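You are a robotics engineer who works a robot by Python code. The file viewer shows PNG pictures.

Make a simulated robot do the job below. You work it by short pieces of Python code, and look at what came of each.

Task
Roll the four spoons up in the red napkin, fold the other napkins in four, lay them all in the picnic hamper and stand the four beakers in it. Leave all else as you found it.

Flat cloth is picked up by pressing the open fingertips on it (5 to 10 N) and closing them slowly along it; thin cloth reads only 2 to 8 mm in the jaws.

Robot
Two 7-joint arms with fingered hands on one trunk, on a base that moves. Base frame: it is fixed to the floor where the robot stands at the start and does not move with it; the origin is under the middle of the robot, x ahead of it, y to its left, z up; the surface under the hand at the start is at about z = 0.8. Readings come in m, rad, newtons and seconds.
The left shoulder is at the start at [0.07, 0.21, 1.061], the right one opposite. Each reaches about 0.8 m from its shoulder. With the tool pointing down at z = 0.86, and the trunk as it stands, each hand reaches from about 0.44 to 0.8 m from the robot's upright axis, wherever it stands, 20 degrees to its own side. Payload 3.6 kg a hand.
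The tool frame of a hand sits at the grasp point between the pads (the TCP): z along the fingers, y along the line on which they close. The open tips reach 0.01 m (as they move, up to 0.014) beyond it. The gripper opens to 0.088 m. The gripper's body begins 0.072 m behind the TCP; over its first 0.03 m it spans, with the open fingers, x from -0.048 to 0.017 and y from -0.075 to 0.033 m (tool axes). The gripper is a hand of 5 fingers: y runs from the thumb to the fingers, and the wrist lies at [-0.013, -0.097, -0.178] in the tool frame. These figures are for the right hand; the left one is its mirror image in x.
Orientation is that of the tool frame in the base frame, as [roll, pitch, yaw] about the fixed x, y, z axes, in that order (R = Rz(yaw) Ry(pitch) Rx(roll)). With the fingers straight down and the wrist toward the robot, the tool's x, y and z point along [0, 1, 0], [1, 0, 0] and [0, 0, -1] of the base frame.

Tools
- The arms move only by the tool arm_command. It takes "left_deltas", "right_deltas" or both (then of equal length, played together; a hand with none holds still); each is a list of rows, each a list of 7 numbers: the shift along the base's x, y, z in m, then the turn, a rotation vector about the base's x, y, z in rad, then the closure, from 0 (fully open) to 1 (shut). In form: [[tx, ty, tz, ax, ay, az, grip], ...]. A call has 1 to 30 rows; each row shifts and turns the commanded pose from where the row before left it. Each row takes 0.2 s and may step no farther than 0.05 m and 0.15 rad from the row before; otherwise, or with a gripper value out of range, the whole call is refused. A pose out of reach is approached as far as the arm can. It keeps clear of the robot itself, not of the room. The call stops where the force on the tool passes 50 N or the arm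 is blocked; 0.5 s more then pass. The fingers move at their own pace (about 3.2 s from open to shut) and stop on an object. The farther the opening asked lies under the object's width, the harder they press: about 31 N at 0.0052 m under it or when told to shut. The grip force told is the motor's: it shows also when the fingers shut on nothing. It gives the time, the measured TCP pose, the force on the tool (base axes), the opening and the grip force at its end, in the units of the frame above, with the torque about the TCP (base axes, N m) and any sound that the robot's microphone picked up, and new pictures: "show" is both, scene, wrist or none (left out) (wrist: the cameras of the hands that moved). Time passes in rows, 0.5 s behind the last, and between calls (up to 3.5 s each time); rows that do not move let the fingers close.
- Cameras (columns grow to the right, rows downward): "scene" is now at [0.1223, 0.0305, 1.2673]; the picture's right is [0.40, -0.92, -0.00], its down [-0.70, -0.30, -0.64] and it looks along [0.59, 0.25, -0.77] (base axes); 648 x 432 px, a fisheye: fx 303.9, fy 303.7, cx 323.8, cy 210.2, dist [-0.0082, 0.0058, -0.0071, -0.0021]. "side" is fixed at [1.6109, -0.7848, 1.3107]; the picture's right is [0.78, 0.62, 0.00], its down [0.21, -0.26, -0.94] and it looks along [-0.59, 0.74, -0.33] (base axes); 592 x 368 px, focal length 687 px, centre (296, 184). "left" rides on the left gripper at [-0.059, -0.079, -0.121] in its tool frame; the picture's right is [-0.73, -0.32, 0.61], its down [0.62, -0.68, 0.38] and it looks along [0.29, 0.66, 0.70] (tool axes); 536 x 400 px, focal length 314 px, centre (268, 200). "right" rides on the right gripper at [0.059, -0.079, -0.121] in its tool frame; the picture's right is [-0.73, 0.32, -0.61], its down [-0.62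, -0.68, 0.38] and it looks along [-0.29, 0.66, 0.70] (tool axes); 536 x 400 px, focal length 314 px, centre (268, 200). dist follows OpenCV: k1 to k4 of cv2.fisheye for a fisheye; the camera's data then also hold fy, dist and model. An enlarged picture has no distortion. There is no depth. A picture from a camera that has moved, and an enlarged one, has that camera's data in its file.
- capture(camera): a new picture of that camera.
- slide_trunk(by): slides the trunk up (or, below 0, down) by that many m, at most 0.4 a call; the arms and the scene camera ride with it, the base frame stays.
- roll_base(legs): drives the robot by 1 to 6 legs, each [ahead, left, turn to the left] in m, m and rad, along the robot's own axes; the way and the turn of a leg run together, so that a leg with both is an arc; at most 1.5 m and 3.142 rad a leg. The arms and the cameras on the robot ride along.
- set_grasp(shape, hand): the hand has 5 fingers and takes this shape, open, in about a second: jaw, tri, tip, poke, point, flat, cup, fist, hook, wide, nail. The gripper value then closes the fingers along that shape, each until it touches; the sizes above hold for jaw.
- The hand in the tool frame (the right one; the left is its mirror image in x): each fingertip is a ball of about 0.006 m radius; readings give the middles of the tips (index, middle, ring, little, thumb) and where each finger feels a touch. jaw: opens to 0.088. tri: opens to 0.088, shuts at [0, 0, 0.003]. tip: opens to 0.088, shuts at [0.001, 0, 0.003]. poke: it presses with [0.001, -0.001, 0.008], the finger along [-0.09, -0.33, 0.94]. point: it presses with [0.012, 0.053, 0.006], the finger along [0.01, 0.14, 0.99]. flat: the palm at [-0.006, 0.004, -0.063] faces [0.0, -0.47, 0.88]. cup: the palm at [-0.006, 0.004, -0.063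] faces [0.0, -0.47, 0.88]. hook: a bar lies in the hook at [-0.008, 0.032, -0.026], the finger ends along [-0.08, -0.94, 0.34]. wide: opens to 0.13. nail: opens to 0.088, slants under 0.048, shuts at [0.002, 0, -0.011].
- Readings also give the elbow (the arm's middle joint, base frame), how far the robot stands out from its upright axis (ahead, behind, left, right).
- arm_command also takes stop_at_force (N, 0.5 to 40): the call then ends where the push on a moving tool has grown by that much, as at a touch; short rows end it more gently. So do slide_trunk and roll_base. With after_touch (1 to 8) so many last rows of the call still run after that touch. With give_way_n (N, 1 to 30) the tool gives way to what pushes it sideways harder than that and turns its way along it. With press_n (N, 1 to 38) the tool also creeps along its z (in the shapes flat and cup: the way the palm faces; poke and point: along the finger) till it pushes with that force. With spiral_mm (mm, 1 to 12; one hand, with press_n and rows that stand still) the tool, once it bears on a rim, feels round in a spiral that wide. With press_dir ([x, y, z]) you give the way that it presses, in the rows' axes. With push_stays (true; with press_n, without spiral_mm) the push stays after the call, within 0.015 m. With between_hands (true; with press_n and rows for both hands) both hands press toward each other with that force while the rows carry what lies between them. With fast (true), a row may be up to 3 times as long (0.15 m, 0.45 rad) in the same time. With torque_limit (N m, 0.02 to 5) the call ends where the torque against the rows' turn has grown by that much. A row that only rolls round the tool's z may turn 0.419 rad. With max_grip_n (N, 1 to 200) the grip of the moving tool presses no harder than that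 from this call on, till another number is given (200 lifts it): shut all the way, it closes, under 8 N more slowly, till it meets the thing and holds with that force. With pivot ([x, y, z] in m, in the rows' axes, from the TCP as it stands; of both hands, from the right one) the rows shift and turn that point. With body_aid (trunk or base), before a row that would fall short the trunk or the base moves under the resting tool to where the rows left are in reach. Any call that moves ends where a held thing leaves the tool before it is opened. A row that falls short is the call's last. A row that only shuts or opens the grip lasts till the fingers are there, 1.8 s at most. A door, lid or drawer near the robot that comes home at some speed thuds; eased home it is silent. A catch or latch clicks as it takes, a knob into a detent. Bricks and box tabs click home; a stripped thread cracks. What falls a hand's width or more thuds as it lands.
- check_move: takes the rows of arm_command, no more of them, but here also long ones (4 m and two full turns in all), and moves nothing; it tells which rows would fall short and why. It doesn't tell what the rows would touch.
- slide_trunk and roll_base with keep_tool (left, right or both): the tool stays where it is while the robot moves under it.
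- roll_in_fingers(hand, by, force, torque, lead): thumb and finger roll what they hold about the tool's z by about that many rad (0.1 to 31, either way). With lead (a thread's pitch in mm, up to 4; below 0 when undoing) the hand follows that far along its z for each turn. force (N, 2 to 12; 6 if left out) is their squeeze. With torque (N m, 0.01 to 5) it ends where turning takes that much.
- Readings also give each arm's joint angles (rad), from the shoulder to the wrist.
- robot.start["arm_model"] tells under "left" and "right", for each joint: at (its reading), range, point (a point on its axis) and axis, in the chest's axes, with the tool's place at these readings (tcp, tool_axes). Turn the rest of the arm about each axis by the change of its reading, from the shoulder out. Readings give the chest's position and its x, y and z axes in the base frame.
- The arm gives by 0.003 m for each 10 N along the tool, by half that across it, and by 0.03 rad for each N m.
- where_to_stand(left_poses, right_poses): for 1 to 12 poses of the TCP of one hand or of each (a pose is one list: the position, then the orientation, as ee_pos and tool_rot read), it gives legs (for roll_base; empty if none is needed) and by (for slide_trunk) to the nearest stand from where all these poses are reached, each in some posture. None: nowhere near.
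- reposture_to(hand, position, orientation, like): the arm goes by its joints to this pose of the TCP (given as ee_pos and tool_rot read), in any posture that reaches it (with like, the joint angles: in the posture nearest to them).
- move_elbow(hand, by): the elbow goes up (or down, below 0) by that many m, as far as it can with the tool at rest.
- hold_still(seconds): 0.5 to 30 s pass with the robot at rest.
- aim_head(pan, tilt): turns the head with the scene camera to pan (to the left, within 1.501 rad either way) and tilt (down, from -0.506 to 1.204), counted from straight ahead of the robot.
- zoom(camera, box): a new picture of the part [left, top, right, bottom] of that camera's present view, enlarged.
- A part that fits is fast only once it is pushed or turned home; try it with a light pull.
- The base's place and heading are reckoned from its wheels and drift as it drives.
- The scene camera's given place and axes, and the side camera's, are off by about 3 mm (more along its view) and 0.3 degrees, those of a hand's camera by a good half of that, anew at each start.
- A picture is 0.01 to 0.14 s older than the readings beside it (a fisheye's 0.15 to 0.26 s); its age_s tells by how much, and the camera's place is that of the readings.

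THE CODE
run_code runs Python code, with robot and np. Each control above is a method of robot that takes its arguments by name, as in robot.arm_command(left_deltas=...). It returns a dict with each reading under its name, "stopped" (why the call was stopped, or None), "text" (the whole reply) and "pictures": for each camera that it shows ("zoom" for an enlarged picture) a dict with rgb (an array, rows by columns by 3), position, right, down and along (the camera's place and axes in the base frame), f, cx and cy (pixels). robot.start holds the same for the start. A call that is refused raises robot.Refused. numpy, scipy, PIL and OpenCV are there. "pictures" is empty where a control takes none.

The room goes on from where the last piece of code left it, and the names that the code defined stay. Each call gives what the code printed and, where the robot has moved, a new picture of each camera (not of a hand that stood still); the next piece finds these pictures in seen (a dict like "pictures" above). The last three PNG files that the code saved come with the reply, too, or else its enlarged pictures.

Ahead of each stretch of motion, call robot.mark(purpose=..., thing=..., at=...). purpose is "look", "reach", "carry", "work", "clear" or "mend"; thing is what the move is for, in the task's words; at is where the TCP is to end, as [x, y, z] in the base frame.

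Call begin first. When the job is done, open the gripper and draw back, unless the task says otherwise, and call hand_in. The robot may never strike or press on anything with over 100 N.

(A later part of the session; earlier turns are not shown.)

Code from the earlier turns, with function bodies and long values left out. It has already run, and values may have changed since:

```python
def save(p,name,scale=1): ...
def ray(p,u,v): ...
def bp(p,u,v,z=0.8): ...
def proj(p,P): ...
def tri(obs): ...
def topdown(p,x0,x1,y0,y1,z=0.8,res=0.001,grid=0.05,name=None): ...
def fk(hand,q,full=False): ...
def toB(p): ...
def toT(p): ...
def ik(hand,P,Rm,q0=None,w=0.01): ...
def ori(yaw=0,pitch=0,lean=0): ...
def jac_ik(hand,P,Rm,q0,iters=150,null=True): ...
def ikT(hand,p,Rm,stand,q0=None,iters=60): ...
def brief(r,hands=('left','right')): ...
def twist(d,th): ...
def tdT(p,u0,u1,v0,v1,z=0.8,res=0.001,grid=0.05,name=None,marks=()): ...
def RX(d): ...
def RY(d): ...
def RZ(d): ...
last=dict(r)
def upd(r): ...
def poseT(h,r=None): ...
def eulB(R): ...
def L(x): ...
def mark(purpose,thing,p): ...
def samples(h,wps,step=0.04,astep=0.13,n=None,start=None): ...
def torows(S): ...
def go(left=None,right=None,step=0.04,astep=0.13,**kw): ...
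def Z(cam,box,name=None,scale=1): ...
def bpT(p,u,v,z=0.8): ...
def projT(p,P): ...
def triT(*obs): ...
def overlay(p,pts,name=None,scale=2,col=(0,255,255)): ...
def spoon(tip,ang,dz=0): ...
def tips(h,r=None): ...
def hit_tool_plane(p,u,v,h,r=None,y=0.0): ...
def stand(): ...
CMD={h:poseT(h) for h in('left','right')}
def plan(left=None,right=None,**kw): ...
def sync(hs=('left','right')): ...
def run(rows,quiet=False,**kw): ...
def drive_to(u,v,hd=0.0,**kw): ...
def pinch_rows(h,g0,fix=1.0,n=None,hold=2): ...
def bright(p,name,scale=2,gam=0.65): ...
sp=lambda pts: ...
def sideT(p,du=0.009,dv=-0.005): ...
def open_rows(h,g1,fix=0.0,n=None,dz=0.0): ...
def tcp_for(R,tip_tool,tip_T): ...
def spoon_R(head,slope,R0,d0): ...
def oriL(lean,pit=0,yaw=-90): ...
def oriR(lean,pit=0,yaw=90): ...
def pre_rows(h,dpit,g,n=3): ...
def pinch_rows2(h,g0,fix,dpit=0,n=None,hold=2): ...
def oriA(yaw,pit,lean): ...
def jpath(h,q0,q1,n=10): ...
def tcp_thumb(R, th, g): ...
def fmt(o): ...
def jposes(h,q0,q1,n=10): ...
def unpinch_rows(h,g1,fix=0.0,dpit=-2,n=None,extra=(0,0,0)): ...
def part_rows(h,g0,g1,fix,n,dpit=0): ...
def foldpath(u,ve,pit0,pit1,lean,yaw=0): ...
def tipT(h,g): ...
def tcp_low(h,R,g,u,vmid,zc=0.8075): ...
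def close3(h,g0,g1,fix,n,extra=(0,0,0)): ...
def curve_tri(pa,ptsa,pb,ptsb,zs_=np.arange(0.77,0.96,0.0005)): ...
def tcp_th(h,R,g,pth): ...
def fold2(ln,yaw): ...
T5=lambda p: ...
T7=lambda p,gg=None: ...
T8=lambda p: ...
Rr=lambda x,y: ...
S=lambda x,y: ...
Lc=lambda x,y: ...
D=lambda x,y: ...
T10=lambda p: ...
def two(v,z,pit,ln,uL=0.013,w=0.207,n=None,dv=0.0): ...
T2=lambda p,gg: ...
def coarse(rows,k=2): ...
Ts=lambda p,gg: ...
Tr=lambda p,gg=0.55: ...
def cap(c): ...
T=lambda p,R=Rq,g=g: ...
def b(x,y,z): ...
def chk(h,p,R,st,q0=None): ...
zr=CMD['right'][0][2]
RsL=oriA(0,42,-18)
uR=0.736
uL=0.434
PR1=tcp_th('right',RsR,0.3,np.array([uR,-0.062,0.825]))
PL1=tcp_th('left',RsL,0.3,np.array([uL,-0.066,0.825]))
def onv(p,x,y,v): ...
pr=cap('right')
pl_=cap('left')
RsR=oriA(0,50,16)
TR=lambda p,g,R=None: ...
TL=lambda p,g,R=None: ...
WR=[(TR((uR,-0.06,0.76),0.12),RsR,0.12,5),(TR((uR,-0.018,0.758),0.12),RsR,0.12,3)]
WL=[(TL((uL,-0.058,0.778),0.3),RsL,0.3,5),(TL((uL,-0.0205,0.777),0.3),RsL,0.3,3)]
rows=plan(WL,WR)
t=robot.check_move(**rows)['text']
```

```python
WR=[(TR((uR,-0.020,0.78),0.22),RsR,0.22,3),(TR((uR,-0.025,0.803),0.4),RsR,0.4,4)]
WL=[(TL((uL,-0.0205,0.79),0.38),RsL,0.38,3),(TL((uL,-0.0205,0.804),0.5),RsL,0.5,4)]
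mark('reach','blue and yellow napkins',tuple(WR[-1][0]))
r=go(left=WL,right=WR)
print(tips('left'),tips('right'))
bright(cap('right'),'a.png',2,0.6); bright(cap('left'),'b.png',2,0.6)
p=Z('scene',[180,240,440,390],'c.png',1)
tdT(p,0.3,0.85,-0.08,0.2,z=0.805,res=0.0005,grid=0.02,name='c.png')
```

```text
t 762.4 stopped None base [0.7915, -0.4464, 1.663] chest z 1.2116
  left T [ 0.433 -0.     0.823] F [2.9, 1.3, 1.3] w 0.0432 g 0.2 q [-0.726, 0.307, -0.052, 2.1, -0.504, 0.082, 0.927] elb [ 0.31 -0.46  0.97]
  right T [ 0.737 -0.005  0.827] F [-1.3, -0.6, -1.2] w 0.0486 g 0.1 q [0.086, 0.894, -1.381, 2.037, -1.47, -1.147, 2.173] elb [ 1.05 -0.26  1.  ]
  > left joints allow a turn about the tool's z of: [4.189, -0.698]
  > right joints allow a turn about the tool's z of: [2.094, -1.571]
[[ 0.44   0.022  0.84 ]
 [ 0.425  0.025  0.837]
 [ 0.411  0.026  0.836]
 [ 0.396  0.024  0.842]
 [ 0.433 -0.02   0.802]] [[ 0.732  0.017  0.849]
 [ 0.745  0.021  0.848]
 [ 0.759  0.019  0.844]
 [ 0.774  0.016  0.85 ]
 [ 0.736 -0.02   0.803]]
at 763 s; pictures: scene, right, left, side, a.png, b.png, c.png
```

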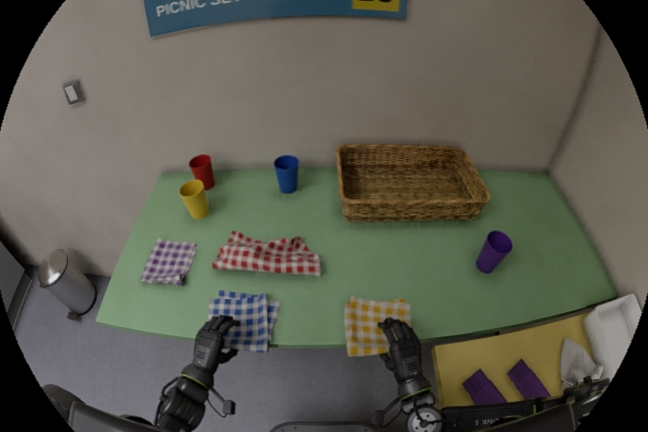

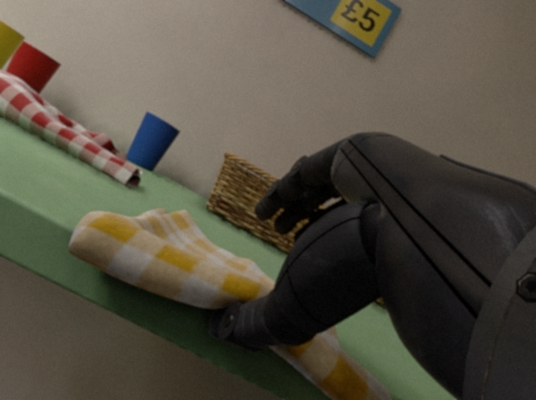

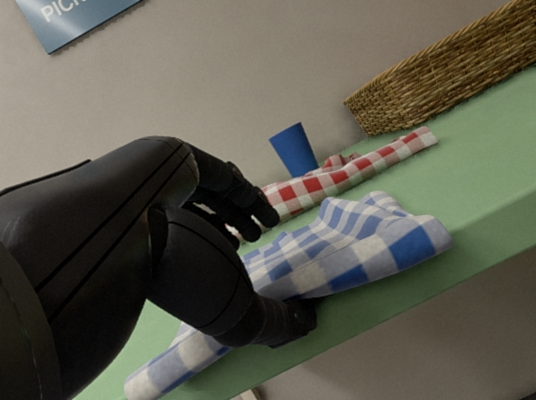

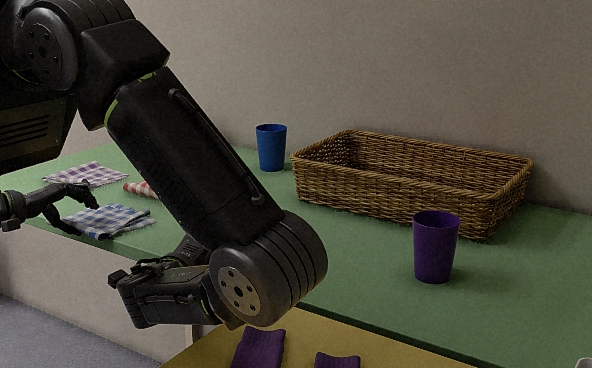

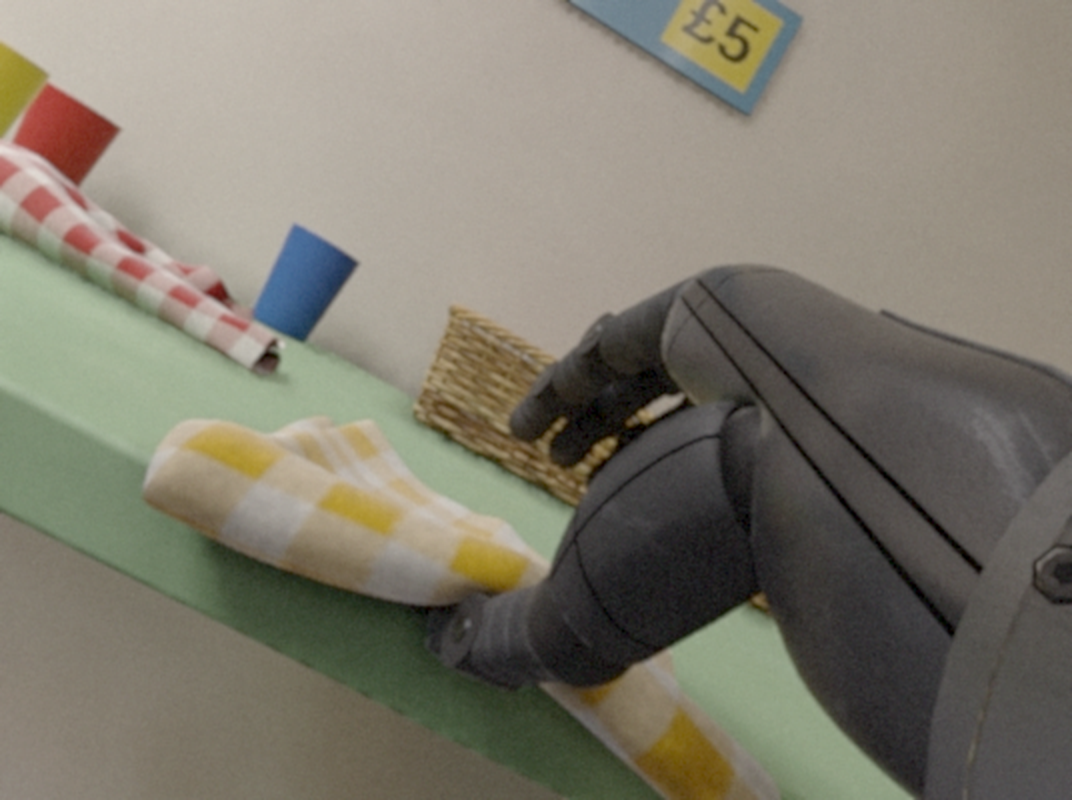

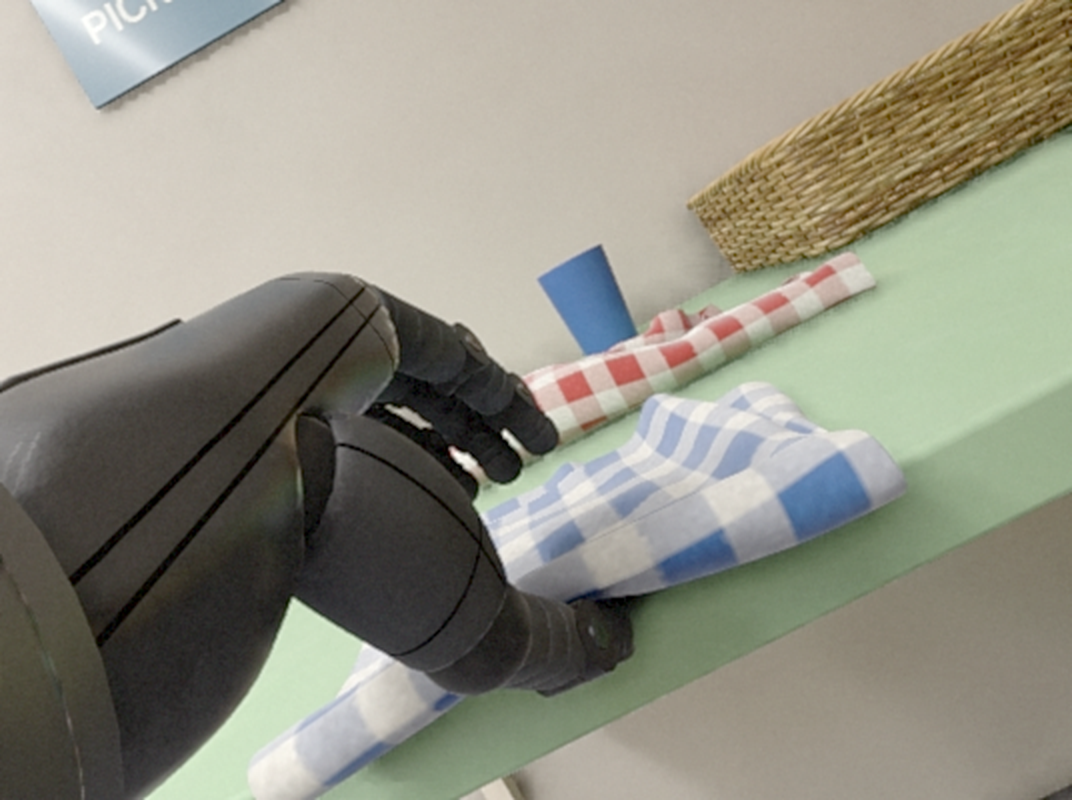

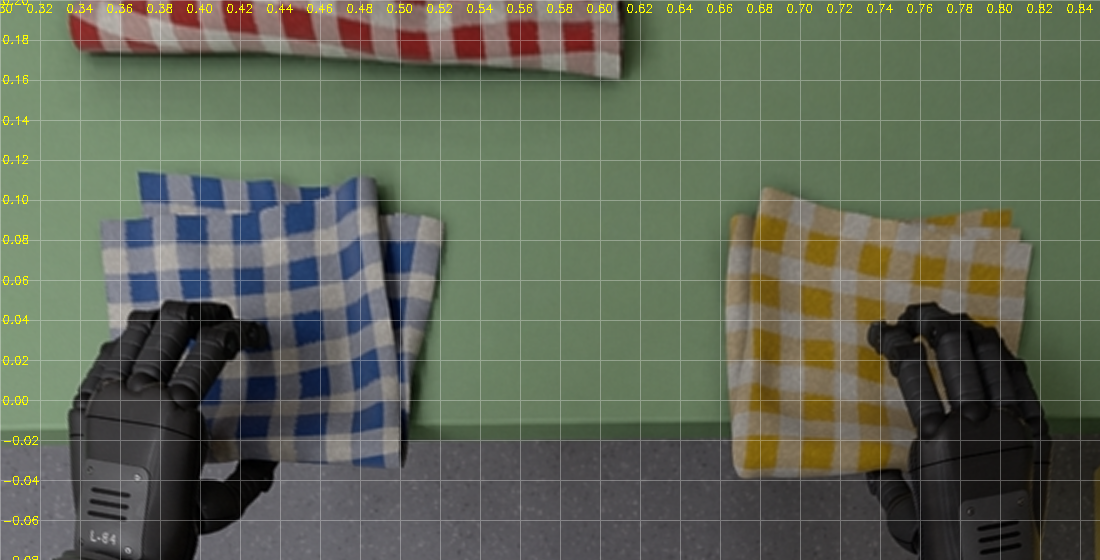

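```python
def scoop_close(h,p0,p1,g0,pit0,pit1,ln,n=10):
    W=[]
    for i in range(1,n+1):
        s=i/n; g=g0+(1-g0)*s
        R=oriA(0,pit0+(pit1-pit0)*min(1,s*2),ln)
        p=np.array(p0)+(np.array(p1)-np.array(p0))*np.array([s,max(0,2*s-1),min(1,2*s)])
        W.append((tcp_th(h,R,g,p),R,g,1))
    return W
WR=scoop_close('right',(uR,-0.025,0.803),(uR,-0.017,0.812),0.4,50,57,16)
WL=scoop_close('left',(uL,-0.0205,0.804),(uL,-0.012,0.812),0.5,42,57,-18)
rows=plan(WL,WR);t=robot.check_move(**rows)['text'];print(t[:100])
if t.startswith('every'):
    mark('reach','blue and yellow napkins',tuple(WR[-1][0]))
    r=go(left=WL,right=WR,max_grip_n=9)
    print(tips('left'),tips('right'))
    bright(cap('right'),'a.png',2,0.6); bright(cap('left'),'b.png',2,0.6)
    p=Z('scene',[180,240,440,390],'c.png',1)
    tdT(p,0.3,0.85,-0.08,0.2,z=0.805,res=0.0005,grid=0.02,name='c.png')
```

```text
every row is in reach
left fingertips at the last pose, as now bent (base frame): [[0.583, -0.103, 0
t 765.3 stopped None base [0.7915, -0.4464, 1.663] chest z 1.2115
  left T [ 0.433 -0.01   0.817] F [4.3, 2.3, 1.2] w 0.0 g 8.8 q [-0.71, 0.045, 0.094, 1.897, -0.541, 0.567, 0.764] elb [ 0.39 -0.46  0.96]
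  right T [ 0.738 -0.014  0.817] F [-1.5, -0.6, -0.5] w 0.0 g 4.9 q [0.024, 0.838, -1.358, 1.909, -1.674, -1.206, 2.276] elb [ 1.04 -0.27  0.99]
  > left joints allow a turn about the tool's z of: [3.316, -0.524]
  > right joints allow a turn about the tool's z of: [2.618, -1.571]
[[ 0.44  -0.006  0.819]
 [ 0.426 -0.002  0.817]
 [ 0.412 -0.004  0.811]
 [ 0.396 -0.008  0.818]
 [ 0.435 -0.011  0.807]] [[ 0.73  -0.011  0.818]
 [ 0.746 -0.007  0.815]
 [ 0.76  -0.009  0.812]
 [ 0.775 -0.014  0.817]
 [ 0.736 -0.015  0.807]]
at 766 s; pictures: scene, right, left, side, a.png, b.png, c.png
```

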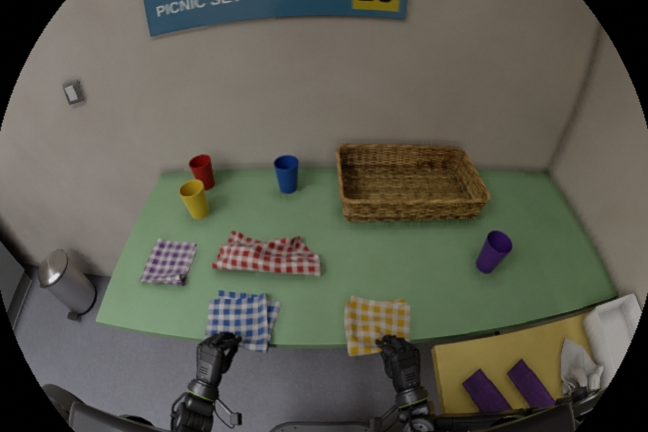

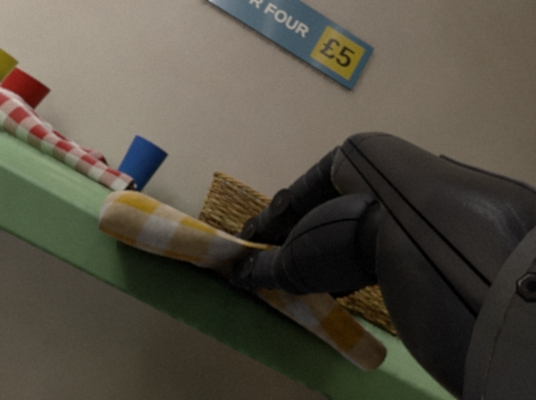

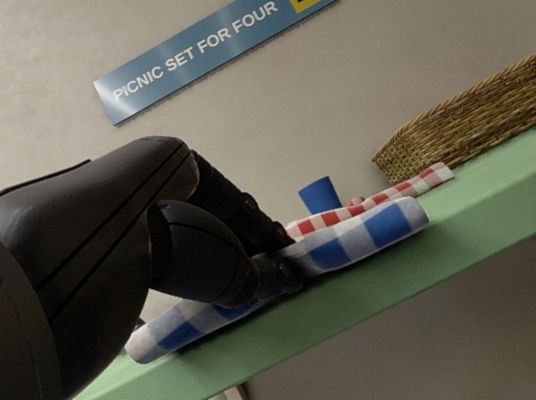

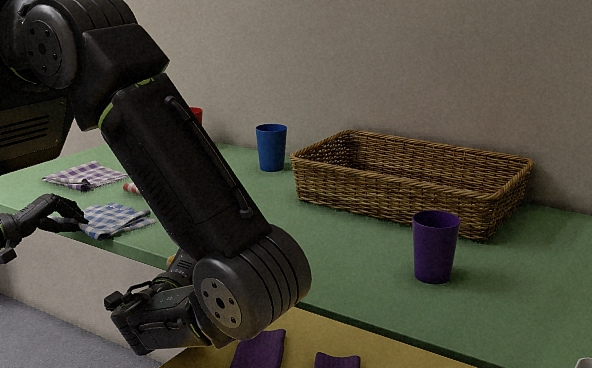

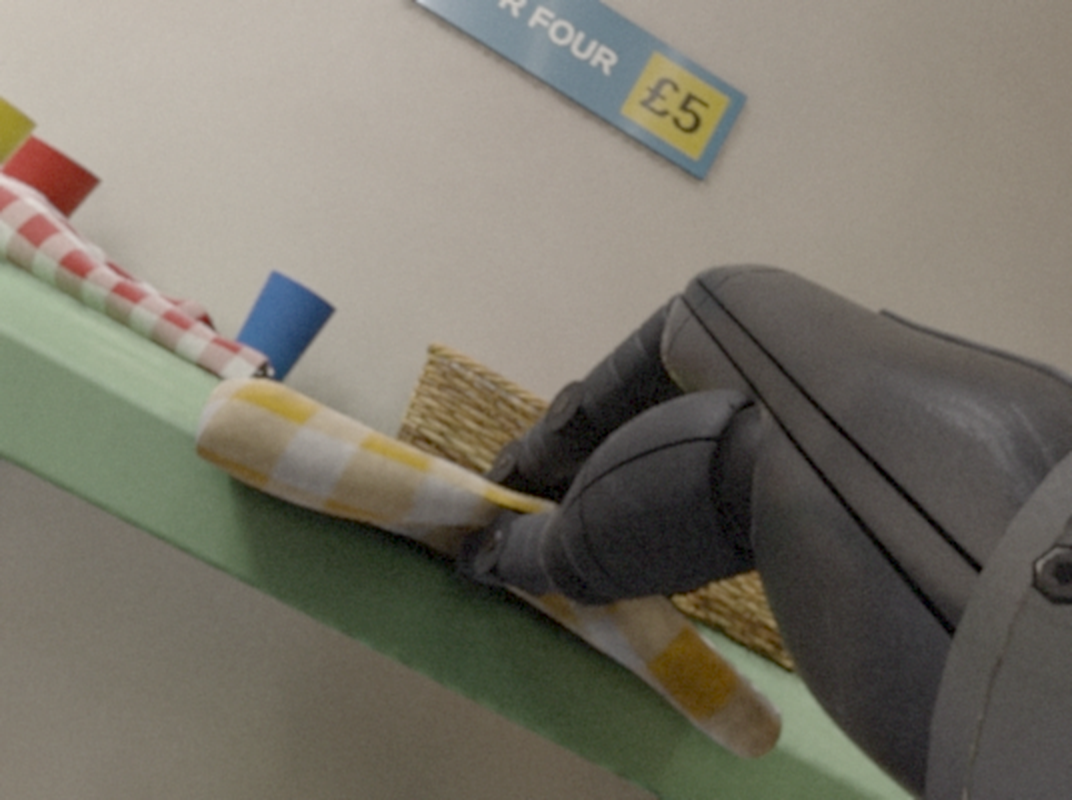

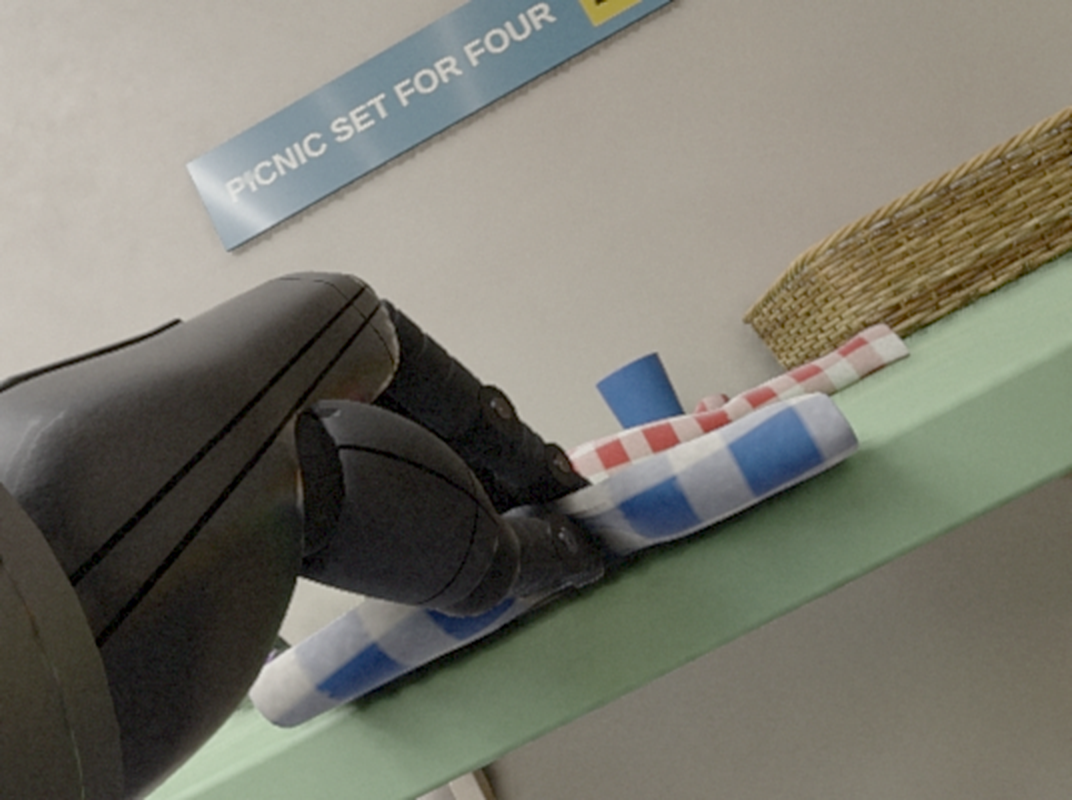

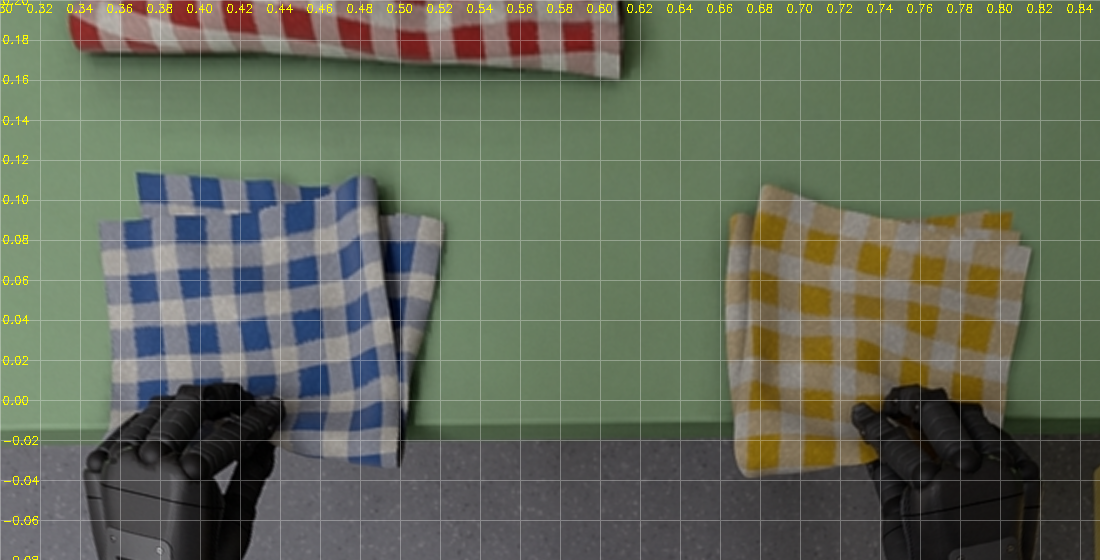

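```python
WR=[((0.738,-0.003,0.855),oriA(0,45,16),1,3),((0.738,0.035,0.905),oriA(0,32,16),1,3),((0.74,0.09,0.965),oriA(0,22,16),1,4)]
WL=[((0.433,0.0,0.855),oriA(0,45,-18),1,3),((0.433,0.04,0.905),oriA(0,32,-18),1,3),((0.44,0.095,0.965),oriA(0,22,-18),1,4)]
rows=plan(WL,WR);t=robot.check_move(**rows)['text'];print(t[:600])
if t.startswith('every'):
    mark('carry','blue and yellow napkins',tuple(WR[-1][0]))
    r=go(left=WL,right=WR)
    pd=Z('side',[30,100,350,300],'a.png',2)
```

```text
every row is in reach
left fingertips at the last pose, as now bent (base frame): [[0.583, -0.012, 0.963], [0.566, -0.011, 0.958], [0.553, -0.016, 0.956], [0.538, -0.019, 0.962], [0.578, -0.022, 0.957]]
right fingertips at the last pose, as now bent (base frame): [[0.866, 0.01, 0.962], [0.882, 0.015, 0.957], [0.897, 0.011, 0.956], [0.912, 0.011, 0.962], [0.873, 0.002, 0.956]]
t 768.6 stopped None base [0.7915, -0.4464, 1.663] chest z 1.212
  left T [0.44  0.096 0.963] F [2.3, 0.1, 0.5] w 0.0 g 9.3 q [-0.023, 0.904, -0.33, 2.431, 0.26, -0.967, 1.018] elb [ 0.17 -0.26  1.01]
  right T [0.74  0.091 0.962] F [-0.4, -0.9, -2.1] w 0.0 g 8.9 q [0.552, 1.002, -1.047, 2.454, 0.012, -1.162, 1.457] elb [ 1.07 -0.17  1.06]
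  > left joints allow a turn about the tool's z of: [0.698, -0.349]
  > right joints allow a turn about the tool's z of: [0.175, -1.047]
at 769 s; pictures: scene, right, left, side, a.png
```

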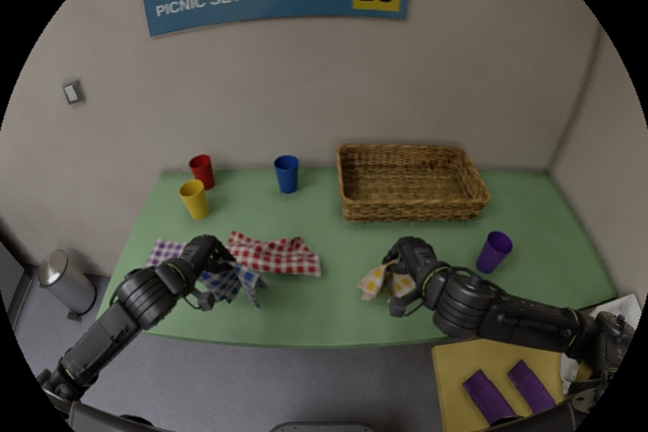

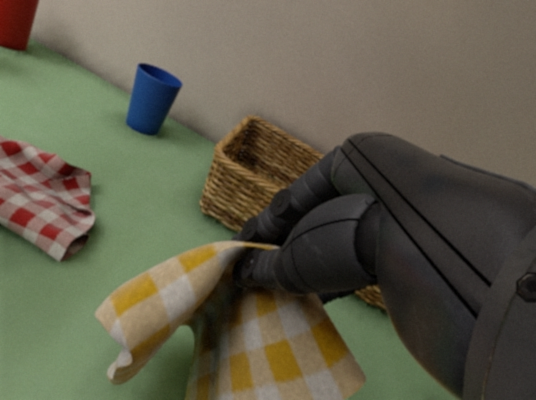

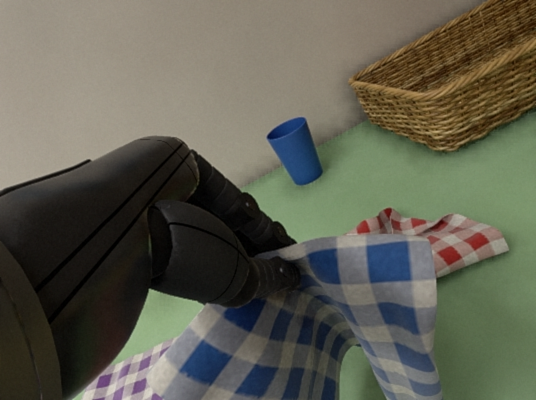

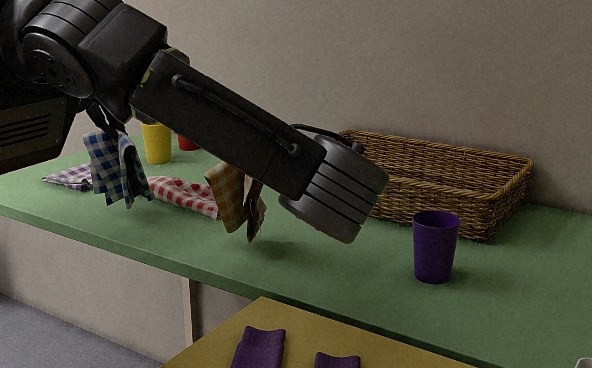

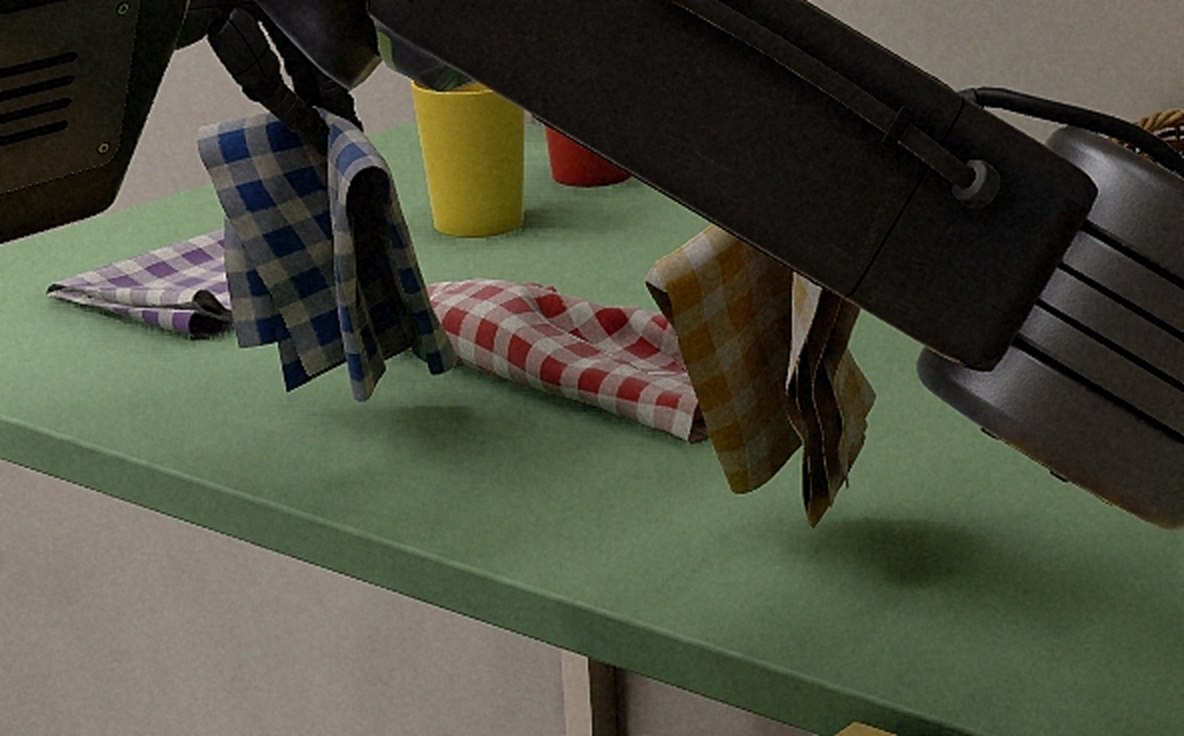

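```python
WR=[((0.73,0.20,1.07),oriA(0,0,16),1,7)]
WL=[((0.45,0.19,1.07),oriA(0,0,-18),1,7)]
rows=plan(WL,WR);t=robot.check_move(**rows)['text'];print(t[:600])
if t.startswith('every'):
    mark('carry','blue and yellow napkins',tuple(WR[-1][0]))
    r=go(left=WL,right=WR)
    pd=Z('side',[80,40,380,230],'a.png',2)
    p=Z('scene',[180,130,440,300],'b.png',2)
```

```text
every row is in reach
left fingertips at the last pose, as now bent (base frame): [[0.584, 0.083, 1.067], [0.568, 0.081, 1.061], [0.555, 0.076, 1.061], [0.539, 0.076, 1.067], [0.579, 0.071, 1.065]]
right fingertips at the last pose, as now bent (base frame): [[0.846, 0.118, 1.066], [0.861, 0.121, 1.06], [0.877, 0.117, 1.061], [0.892, 0.119, 1.067], [0.854, 0.11, 1.064]]
t 773.3 stopped None base [0.7915, -0.4464, 1.663] chest z 1.211
  left T [0.45  0.19  1.068] F [0.9, -0.8, 0.1] w 0.0 g 9.5 q [0.988, 0.85, -0.747, 1.991, 1.002, -1.415, 0.983] elb [ 0.19 -0.09  1.11]
  right T [0.73  0.201 1.067] F [0.2, -0.2, -2.1] w 0.0 g 9.1 q [1.3, 0.798, -1.154, 1.944, 1.0, -1.316, 1.182] elb [ 1.03 -0.05  1.16]
  > left joints allow a turn about the tool's z of: [1.745, -1.745]
  > right joints allow a turn about the tool's z of: [1.745, -1.92]
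at 774 s; pictures: scene, right, left, side, a.png, b.png
```

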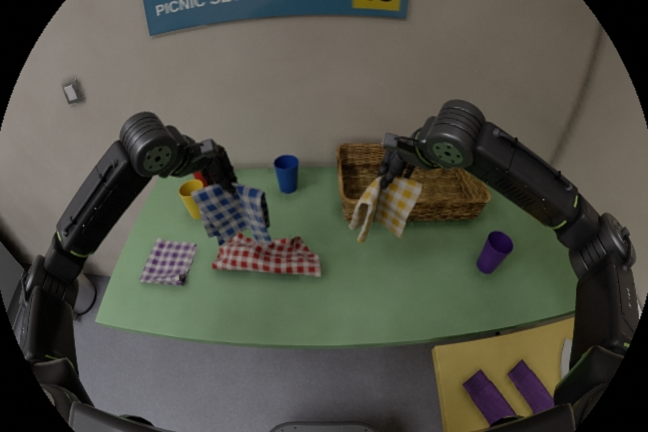

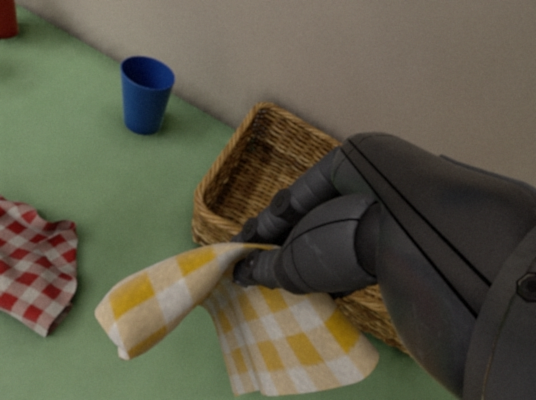

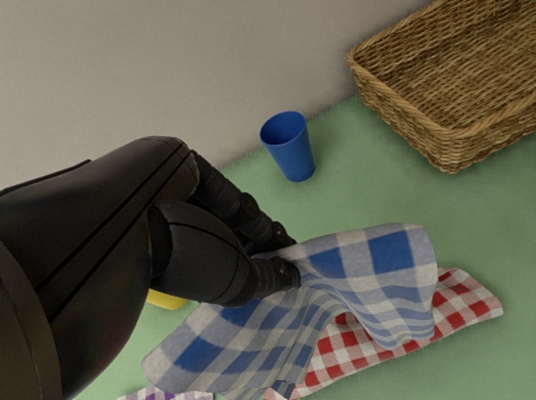

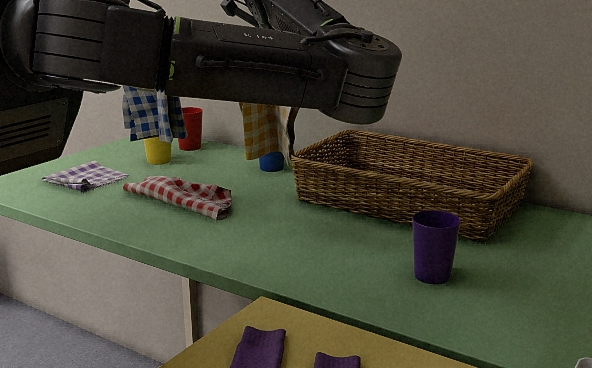

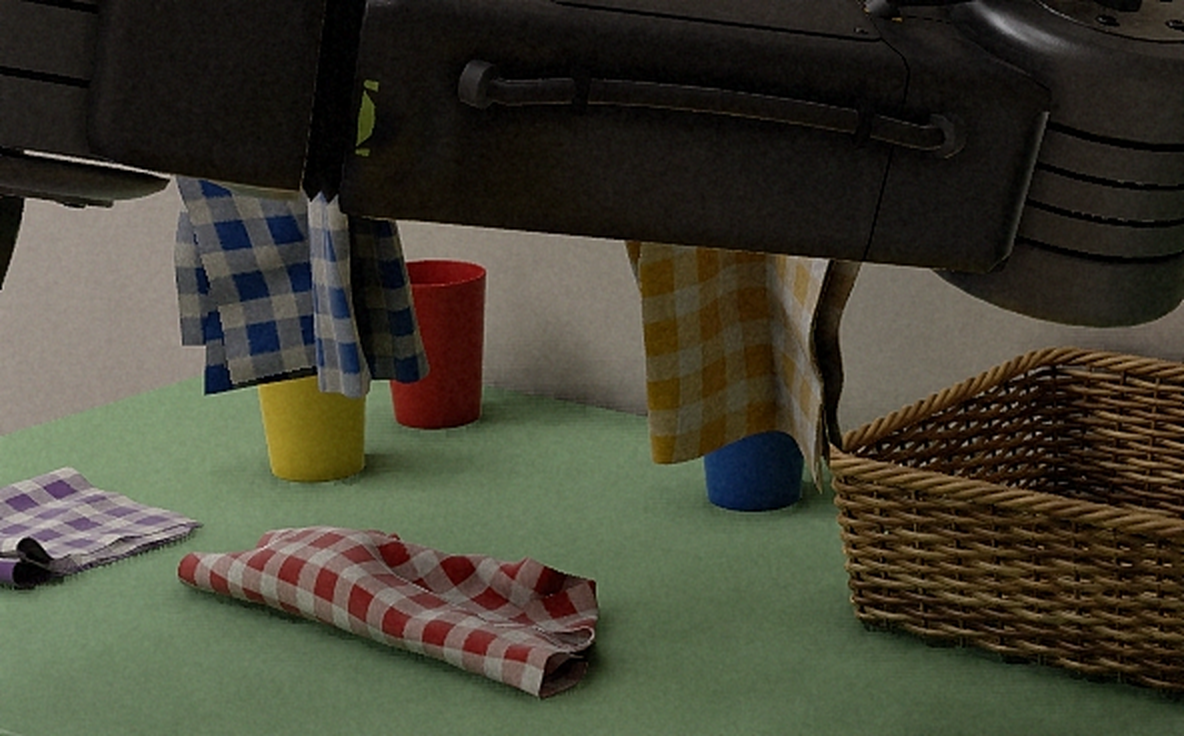

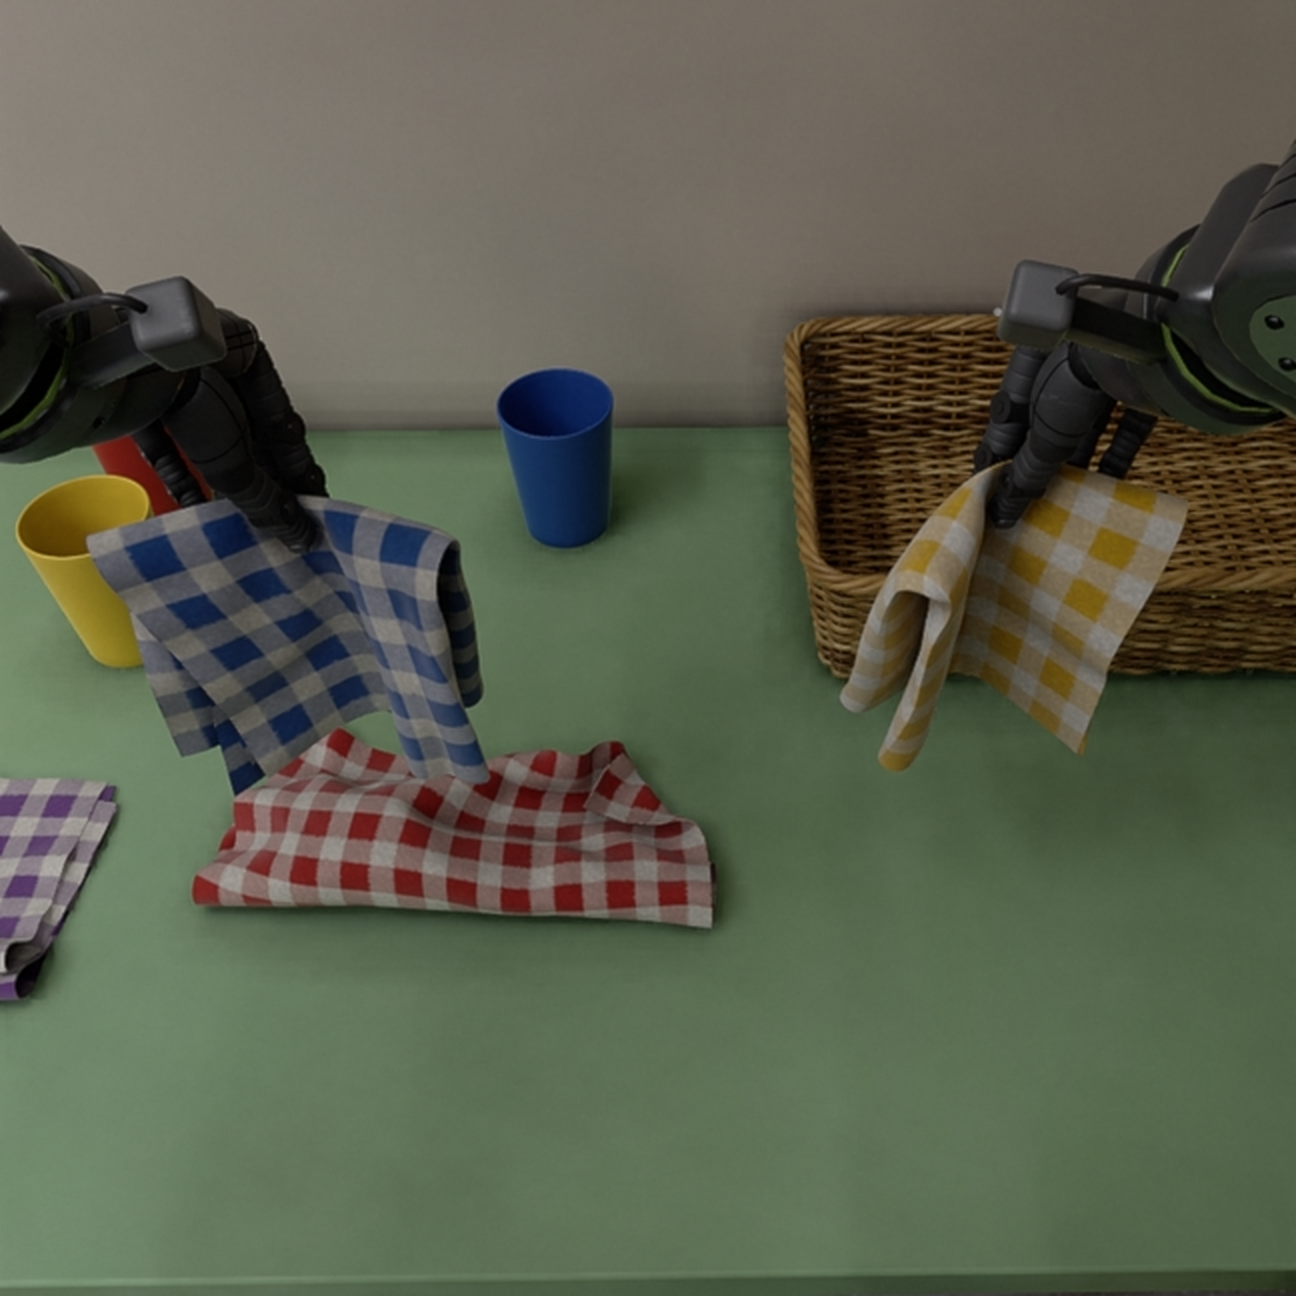

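```python
for st in [(0.69,-0.165,0,1.21),(0.69,-0.165,0,1.15),(0.69,-0.165,0,1.11)]:
    print(st)
    for h,ln in (('right',16),('left',-22)):
        q=np.array(last[h+'_joint angles']) if (h+'_joint angles') in last else None
        for p,pit in (((0.77,0.27,0.96),0),((0.77,0.35,0.935),-12),((0.77,0.42,0.90),-24),((0.77,0.472,0.835),-24),((0.77,0.50,0.845),-8)):
            res=chk(h,p,oriA(0,pit,ln),st,q); q=res[0]
            print('  ',h,p,pit,res[0].round(2),'err',round(float(res[1]),3),round(float(res[2]),3),'margin',round(float(res[3]),2),res[4].round(2))
ps=cap('scene')
for z in (0.1,0.2,0.3): print(z,bpT(ps,322,422,z).round(3),bpT(ps,272,430,z).round(3),bpT(ps,375,430,z).round(3))
pd=cap('side')
for z in (0.9,0.95,1.0): print(projT(pd,np.array([0.72,-0.25,z])) )
```

```text
(0.69, -0.165, 0, 1.21)
   right (0.77, 0.27, 0.96) 0 [ 1.63  0.83 -1.96  2.33  0.64 -1.11  1.89] err 0.0 0.0 margin 0.18 [1.11 0.13 1.21]
   right (0.77, 0.35, 0.935) -12 [ 1.63  0.69 -1.94  1.87  1.1  -0.89  1.5 ] err 0.0 0.0 margin 0.53 [1.07 0.16 1.21]
   right (0.77, 0.42, 0.9) -24 [ 1.53  0.46 -1.91  1.28  1.61 -0.89  0.97] err 0.0 0.0 margin 0.52 [1.01 0.19 1.19]
   right (0.77, 0.472, 0.835) -24 [ 1.32  0.21 -1.79  0.7   1.72 -0.89  0.6 ] err 0.0 0.0 margin 0.52 [0.94 0.2  1.13]
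   right (0.77, 0.5, 0.845) -8 [ 1.32  0.32 -1.78  0.94  1.35 -0.66  0.88] err 0.0 0.0 margin 0.72 [0.97 0.19 1.13]
   left (0.77, 0.27, 0.96) 0 [ 1.75  0.24 -2.05  2.08  0.68 -1.09  2.33] err 0.0 0.0 margin 0.33 [0.43 0.21 1.25]
   left (0.77, 0.35, 0.935) -12 [ 1.61  0.25 -1.94  1.64  1.08 -0.86  1.81] err 0.0 0.0 margin 0.55 [0.43 0.21 1.21]
   left (0.77, 0.42, 0.9) -24 [ 1.46  0.08 -1.84  1.02  1.59 -0.88  1.16] err 0.0 0.0 margin 0.48 [0.48 0.21 1.17]
   left (0.77, 0.472, 0.835) -24 [ 1.22 -0.31 -1.62  0.08  1.72 -0.9   0.51] err 0.016 0.006 margin 0.04 [0.6  0.17 1.11]
   left (0.77, 0.5, 0.845) -8 [ 1.22 -0.35 -1.59  0.03  1.6  -0.64  0.47] err 0.002 0.005 margin 0.0 [0.61 0.16 1.11]
(0.69, -0.165, 0, 1.15)
   right (0.77, 0.27, 0.96) 0 [ 1.91  0.82 -2.03  2.37  0.86 -1.07  1.89] err 0.0 0.0 margin 0.14 [1.11 0.12 1.21]
   right (0.77, 0.35, 0.935) -12 [ 1.82  0.69 -1.98  1.91  1.28 -0.91  1.47] err 0.0 0.0 margin 0.5 [1.08 0.15 1.2 ]
   right (0.77, 0.42, 0.9) -24 [ 1.69  0.48 -1.96  1.35  1.72 -0.94  0.98] err 0.0 0.0 margin 0.47 [1.02 0.19 1.17]
   right (0.77, 0.472, 0.835) -24 [ 1.47  0.29 -1.87  0.88  1.78 -0.93  0.7 ] err 0.0 0.0 margin 0.48 [0.96 0.2  1.11]
   right (0.77, 0.5, 0.845) -8 [ 1.46  0.38 -1.83  1.08  1.4  -0.73  0.94] err 0.0 0.0 margin 0.69 [0.99 0.2  1.11]
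   left (0.77, 0.27, 0.96) 0 [ 1.96  0.24 -2.03  2.12  0.88 -1.03  2.32] err 0.0 0.0 margin 0.39 [0.43 0.19 1.25]
   left (0.77, 0.35, 0.935) -12 [ 1.79  0.26 -1.95  1.69  1.26 -0.87  1.78] err 0.0 0.0 margin 0.55 [0.43 0.2  1.2 ]
   left (0.77, 0.42, 0.9) -24 [ 1.61  0.1  -1.88  1.1   1.71 -0.92  1.18] err 0.0 0.0 margin 0.49 [0.48 0.21 1.15]
   left (0.77, 0.472, 0.835) -24 [ 1.36 -0.19 -1.71  0.36  1.74 -0.97  0.7 ] err 0.0 0.0 margin 0.21 [0.57 0.19 1.09]
   left (0.77, 0.5, 0.845) -8 [ 1.38 -0.02 -1.74  0.73  1.37 -0.73  1.03] err 0.0 0.0 margin 0.38 [0.52 0.2  1.09]
(0.69, -0.165, 0, 1.11)
   right (0.77, 0.27, 0.96) 0 [ 2.07  0.81 -2.04  2.37  1.02 -1.04  1.85] err 0.0 0.0 margin 0.14 [1.11 0.11 1.21]
   right (0.77, 0.35, 0.935) -12 [ 1.93  0.69 -2.    1.91  1.4  -0.93  1.42] err 0.0 0.0 margin 0.48 [1.08 0.14 1.19]
   right (0.77, 0.42, 0.9) -24 [ 1.79  0.48 -1.99  1.36  1.81 -0.98  0.97] err 0.0 0.0 margin 0.43 [1.02 0.18 1.16]
   right (0.77, 0.472, 0.835) -24 [ 1.57  0.31 -1.92  0.95  1.83 -0.97  0.73] err 0.0 0.0 margin 0.45 [0.97 0.2  1.1 ]
   right (0.77, 0.5, 0.845) -8 [ 1.56  0.4  -1.85  1.14  1.46 -0.77  0.95] err 0.0 0.0 margin 0.64 [1.  0.2 1.1]
   left (0.77, 0.27, 0.96) 0 [ 2.08  0.25 -2.01  2.12  1.02 -0.99  2.27] err 0.0 0.0 margin 0.39 [0.43 0.17 1.25]
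   left (0.77, 0.35, 0.935) -12 [ 1.89  0.26 -1.96  1.7   1.38 -0.87  1.74] err 0.0 0.0 margin 0.54 [0.43 0.19 1.2 ]
   left (0.77, 0.42, 0.9) -24 [ 1.7   0.11 -1.9   1.12  1.79 -0.95  1.18] err 0.0 0.0 margin 0.46 [0.47 0.21 1.14]
   left (0.77, 0.472, 0.835) -24 [ 1.47 -0.11 -1.79  0.55  1.8  -0.99  0.81] err 0.0 0.0 margin 0.29 [0.54 0.2  1.07]
   left (0.77, 0.5, 0.845) -8 [ 1.48  0.01 -1.77  0.82  1.42 -0.77  1.08] err 0.0 0.0 margin 0.41 [0.5  0.21 1.08]
0.1 [ 0.61  -0.126  0.1  ] [ 0.408 -0.17   0.1  ] [ 0.823 -0.17   0.1  ]
0.2 [ 0.61  -0.133  0.2  ] [ 0.424 -0.173  0.2  ] [ 0.808 -0.174  0.2  ]
0.3 [ 0.611 -0.14   0.3  ] [ 0.44  -0.177  0.3  ] [ 0.792 -0.177  0.3  ]
[ 77.85  276.013]
[ 73.729 240.913]
[ 69.45  204.462]
at 774 s; pictures: none, as the robot has not moved
```

```python
WR=[((0.70,0.165,1.035),oriA(-10,0,16),1,3)]
WL=[((0.45,0.19,1.11),oriA(0,10,-20),1,3)]
rows=plan(WL,WR);t=robot.check_move(**rows)['text'];print(t[:600])
if t.startswith('every'):
    mark('carry','yellow napkin',(0.77,0.345,0.945))
    r=go(left=WL,right=WR)
    r=robot.slide_trunk(by=-0.09); upd(r); brief(r); sync()
    r=drive_to(0.688,-0.17)
    sync(); print(stand())
    pd=Z('side',[200,60,460,230],'a.png',2)
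```

```text
every row is in reach
left fingertips at the last pose, as now bent (base frame): [[0.584, 0.083, 1.107], [0.568, 0.083, 1.102], [0.555, 0.078, 1.1], [0.539, 0.076, 1.105], [0.58, 0.072, 1.104]]
right fingertips at the last pose, as now bent (base frame): [[0.819, 0.082, 1.031], [0.835, 0.082, 1.025], [0.85, 0.076, 1.026], [0.865, 0.075, 1.032], [0.826, 0.073, 1.028]]
t 775.5 stopped None base [0.7915, -0.4464, 1.663] chest z 1.2115
  left T [0.451 0.19  1.108] F [1.1, -0.2, 0.6] w 0.0 g 9.5 q [1.129, 0.991, -0.894, 2.098, 0.986, -1.222, 1.098] elb [ 0.16 -0.11  1.15]
  right T [0.7   0.166 1.033] F [0.3, 0.3, -1.9] w 0.0 g 9.2 q [1.408, 0.763, -1.419, 2.098, 0.845, -1.372, 1.62] elb [ 1.02 -0.04  1.18]
  > left joints allow a turn about the tool's z of: [1.92, -2.094]
  > right joints allow a turn about the tool's z of: [1.92, -2.618]
t 777.1 stopped None base [0.7915, -0.4464, 1.663] chest z 1.1223
  left T [0.45  0.19  1.019] F [1.4, -0.2, 1.0] w 0.0 g 9.1 q [1.122, 0.99, -0.887, 2.096, 0.986, -1.222, 1.093] elb [ 0.16 -0.11  1.06]
  right T [0.7   0.166 0.943] F [0.5, -0.4, -2.0] w 0.0 g 8.8 q [1.4, 0.763, -1.414, 2.096, 0.841, -1.374, 1.614] elb [ 1.02 -0.04  1.09]
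t 779.5 stopped None base [0.8469, -0.2526, 1.666] chest z 1.1224
  left T [0.524 0.378 1.018] F [1.4, -0.1, 0.7] w 0.0 g 9.1 q [1.121, 0.99, -0.887, 2.096, 0.984, -1.22, 1.094] elb [0.24 0.08 1.06]
  right T [0.774 0.353 0.943] F [-0.2, -0.3, -1.9] w 0.0 g 8.5 q [1.398, 0.763, -1.414, 2.096, 0.84, -1.374, 1.616] elb [1.09 0.14 1.09]
stand [ 0.69  -0.162  0.184  1.122]
(np.float64(0.6897567738343885), np.float64(-0.16175219611979386), np.float64(0.18355695359156243), np.float64(1.1224))
at 780 s; pictures: scene, right, left, side, a.png
```

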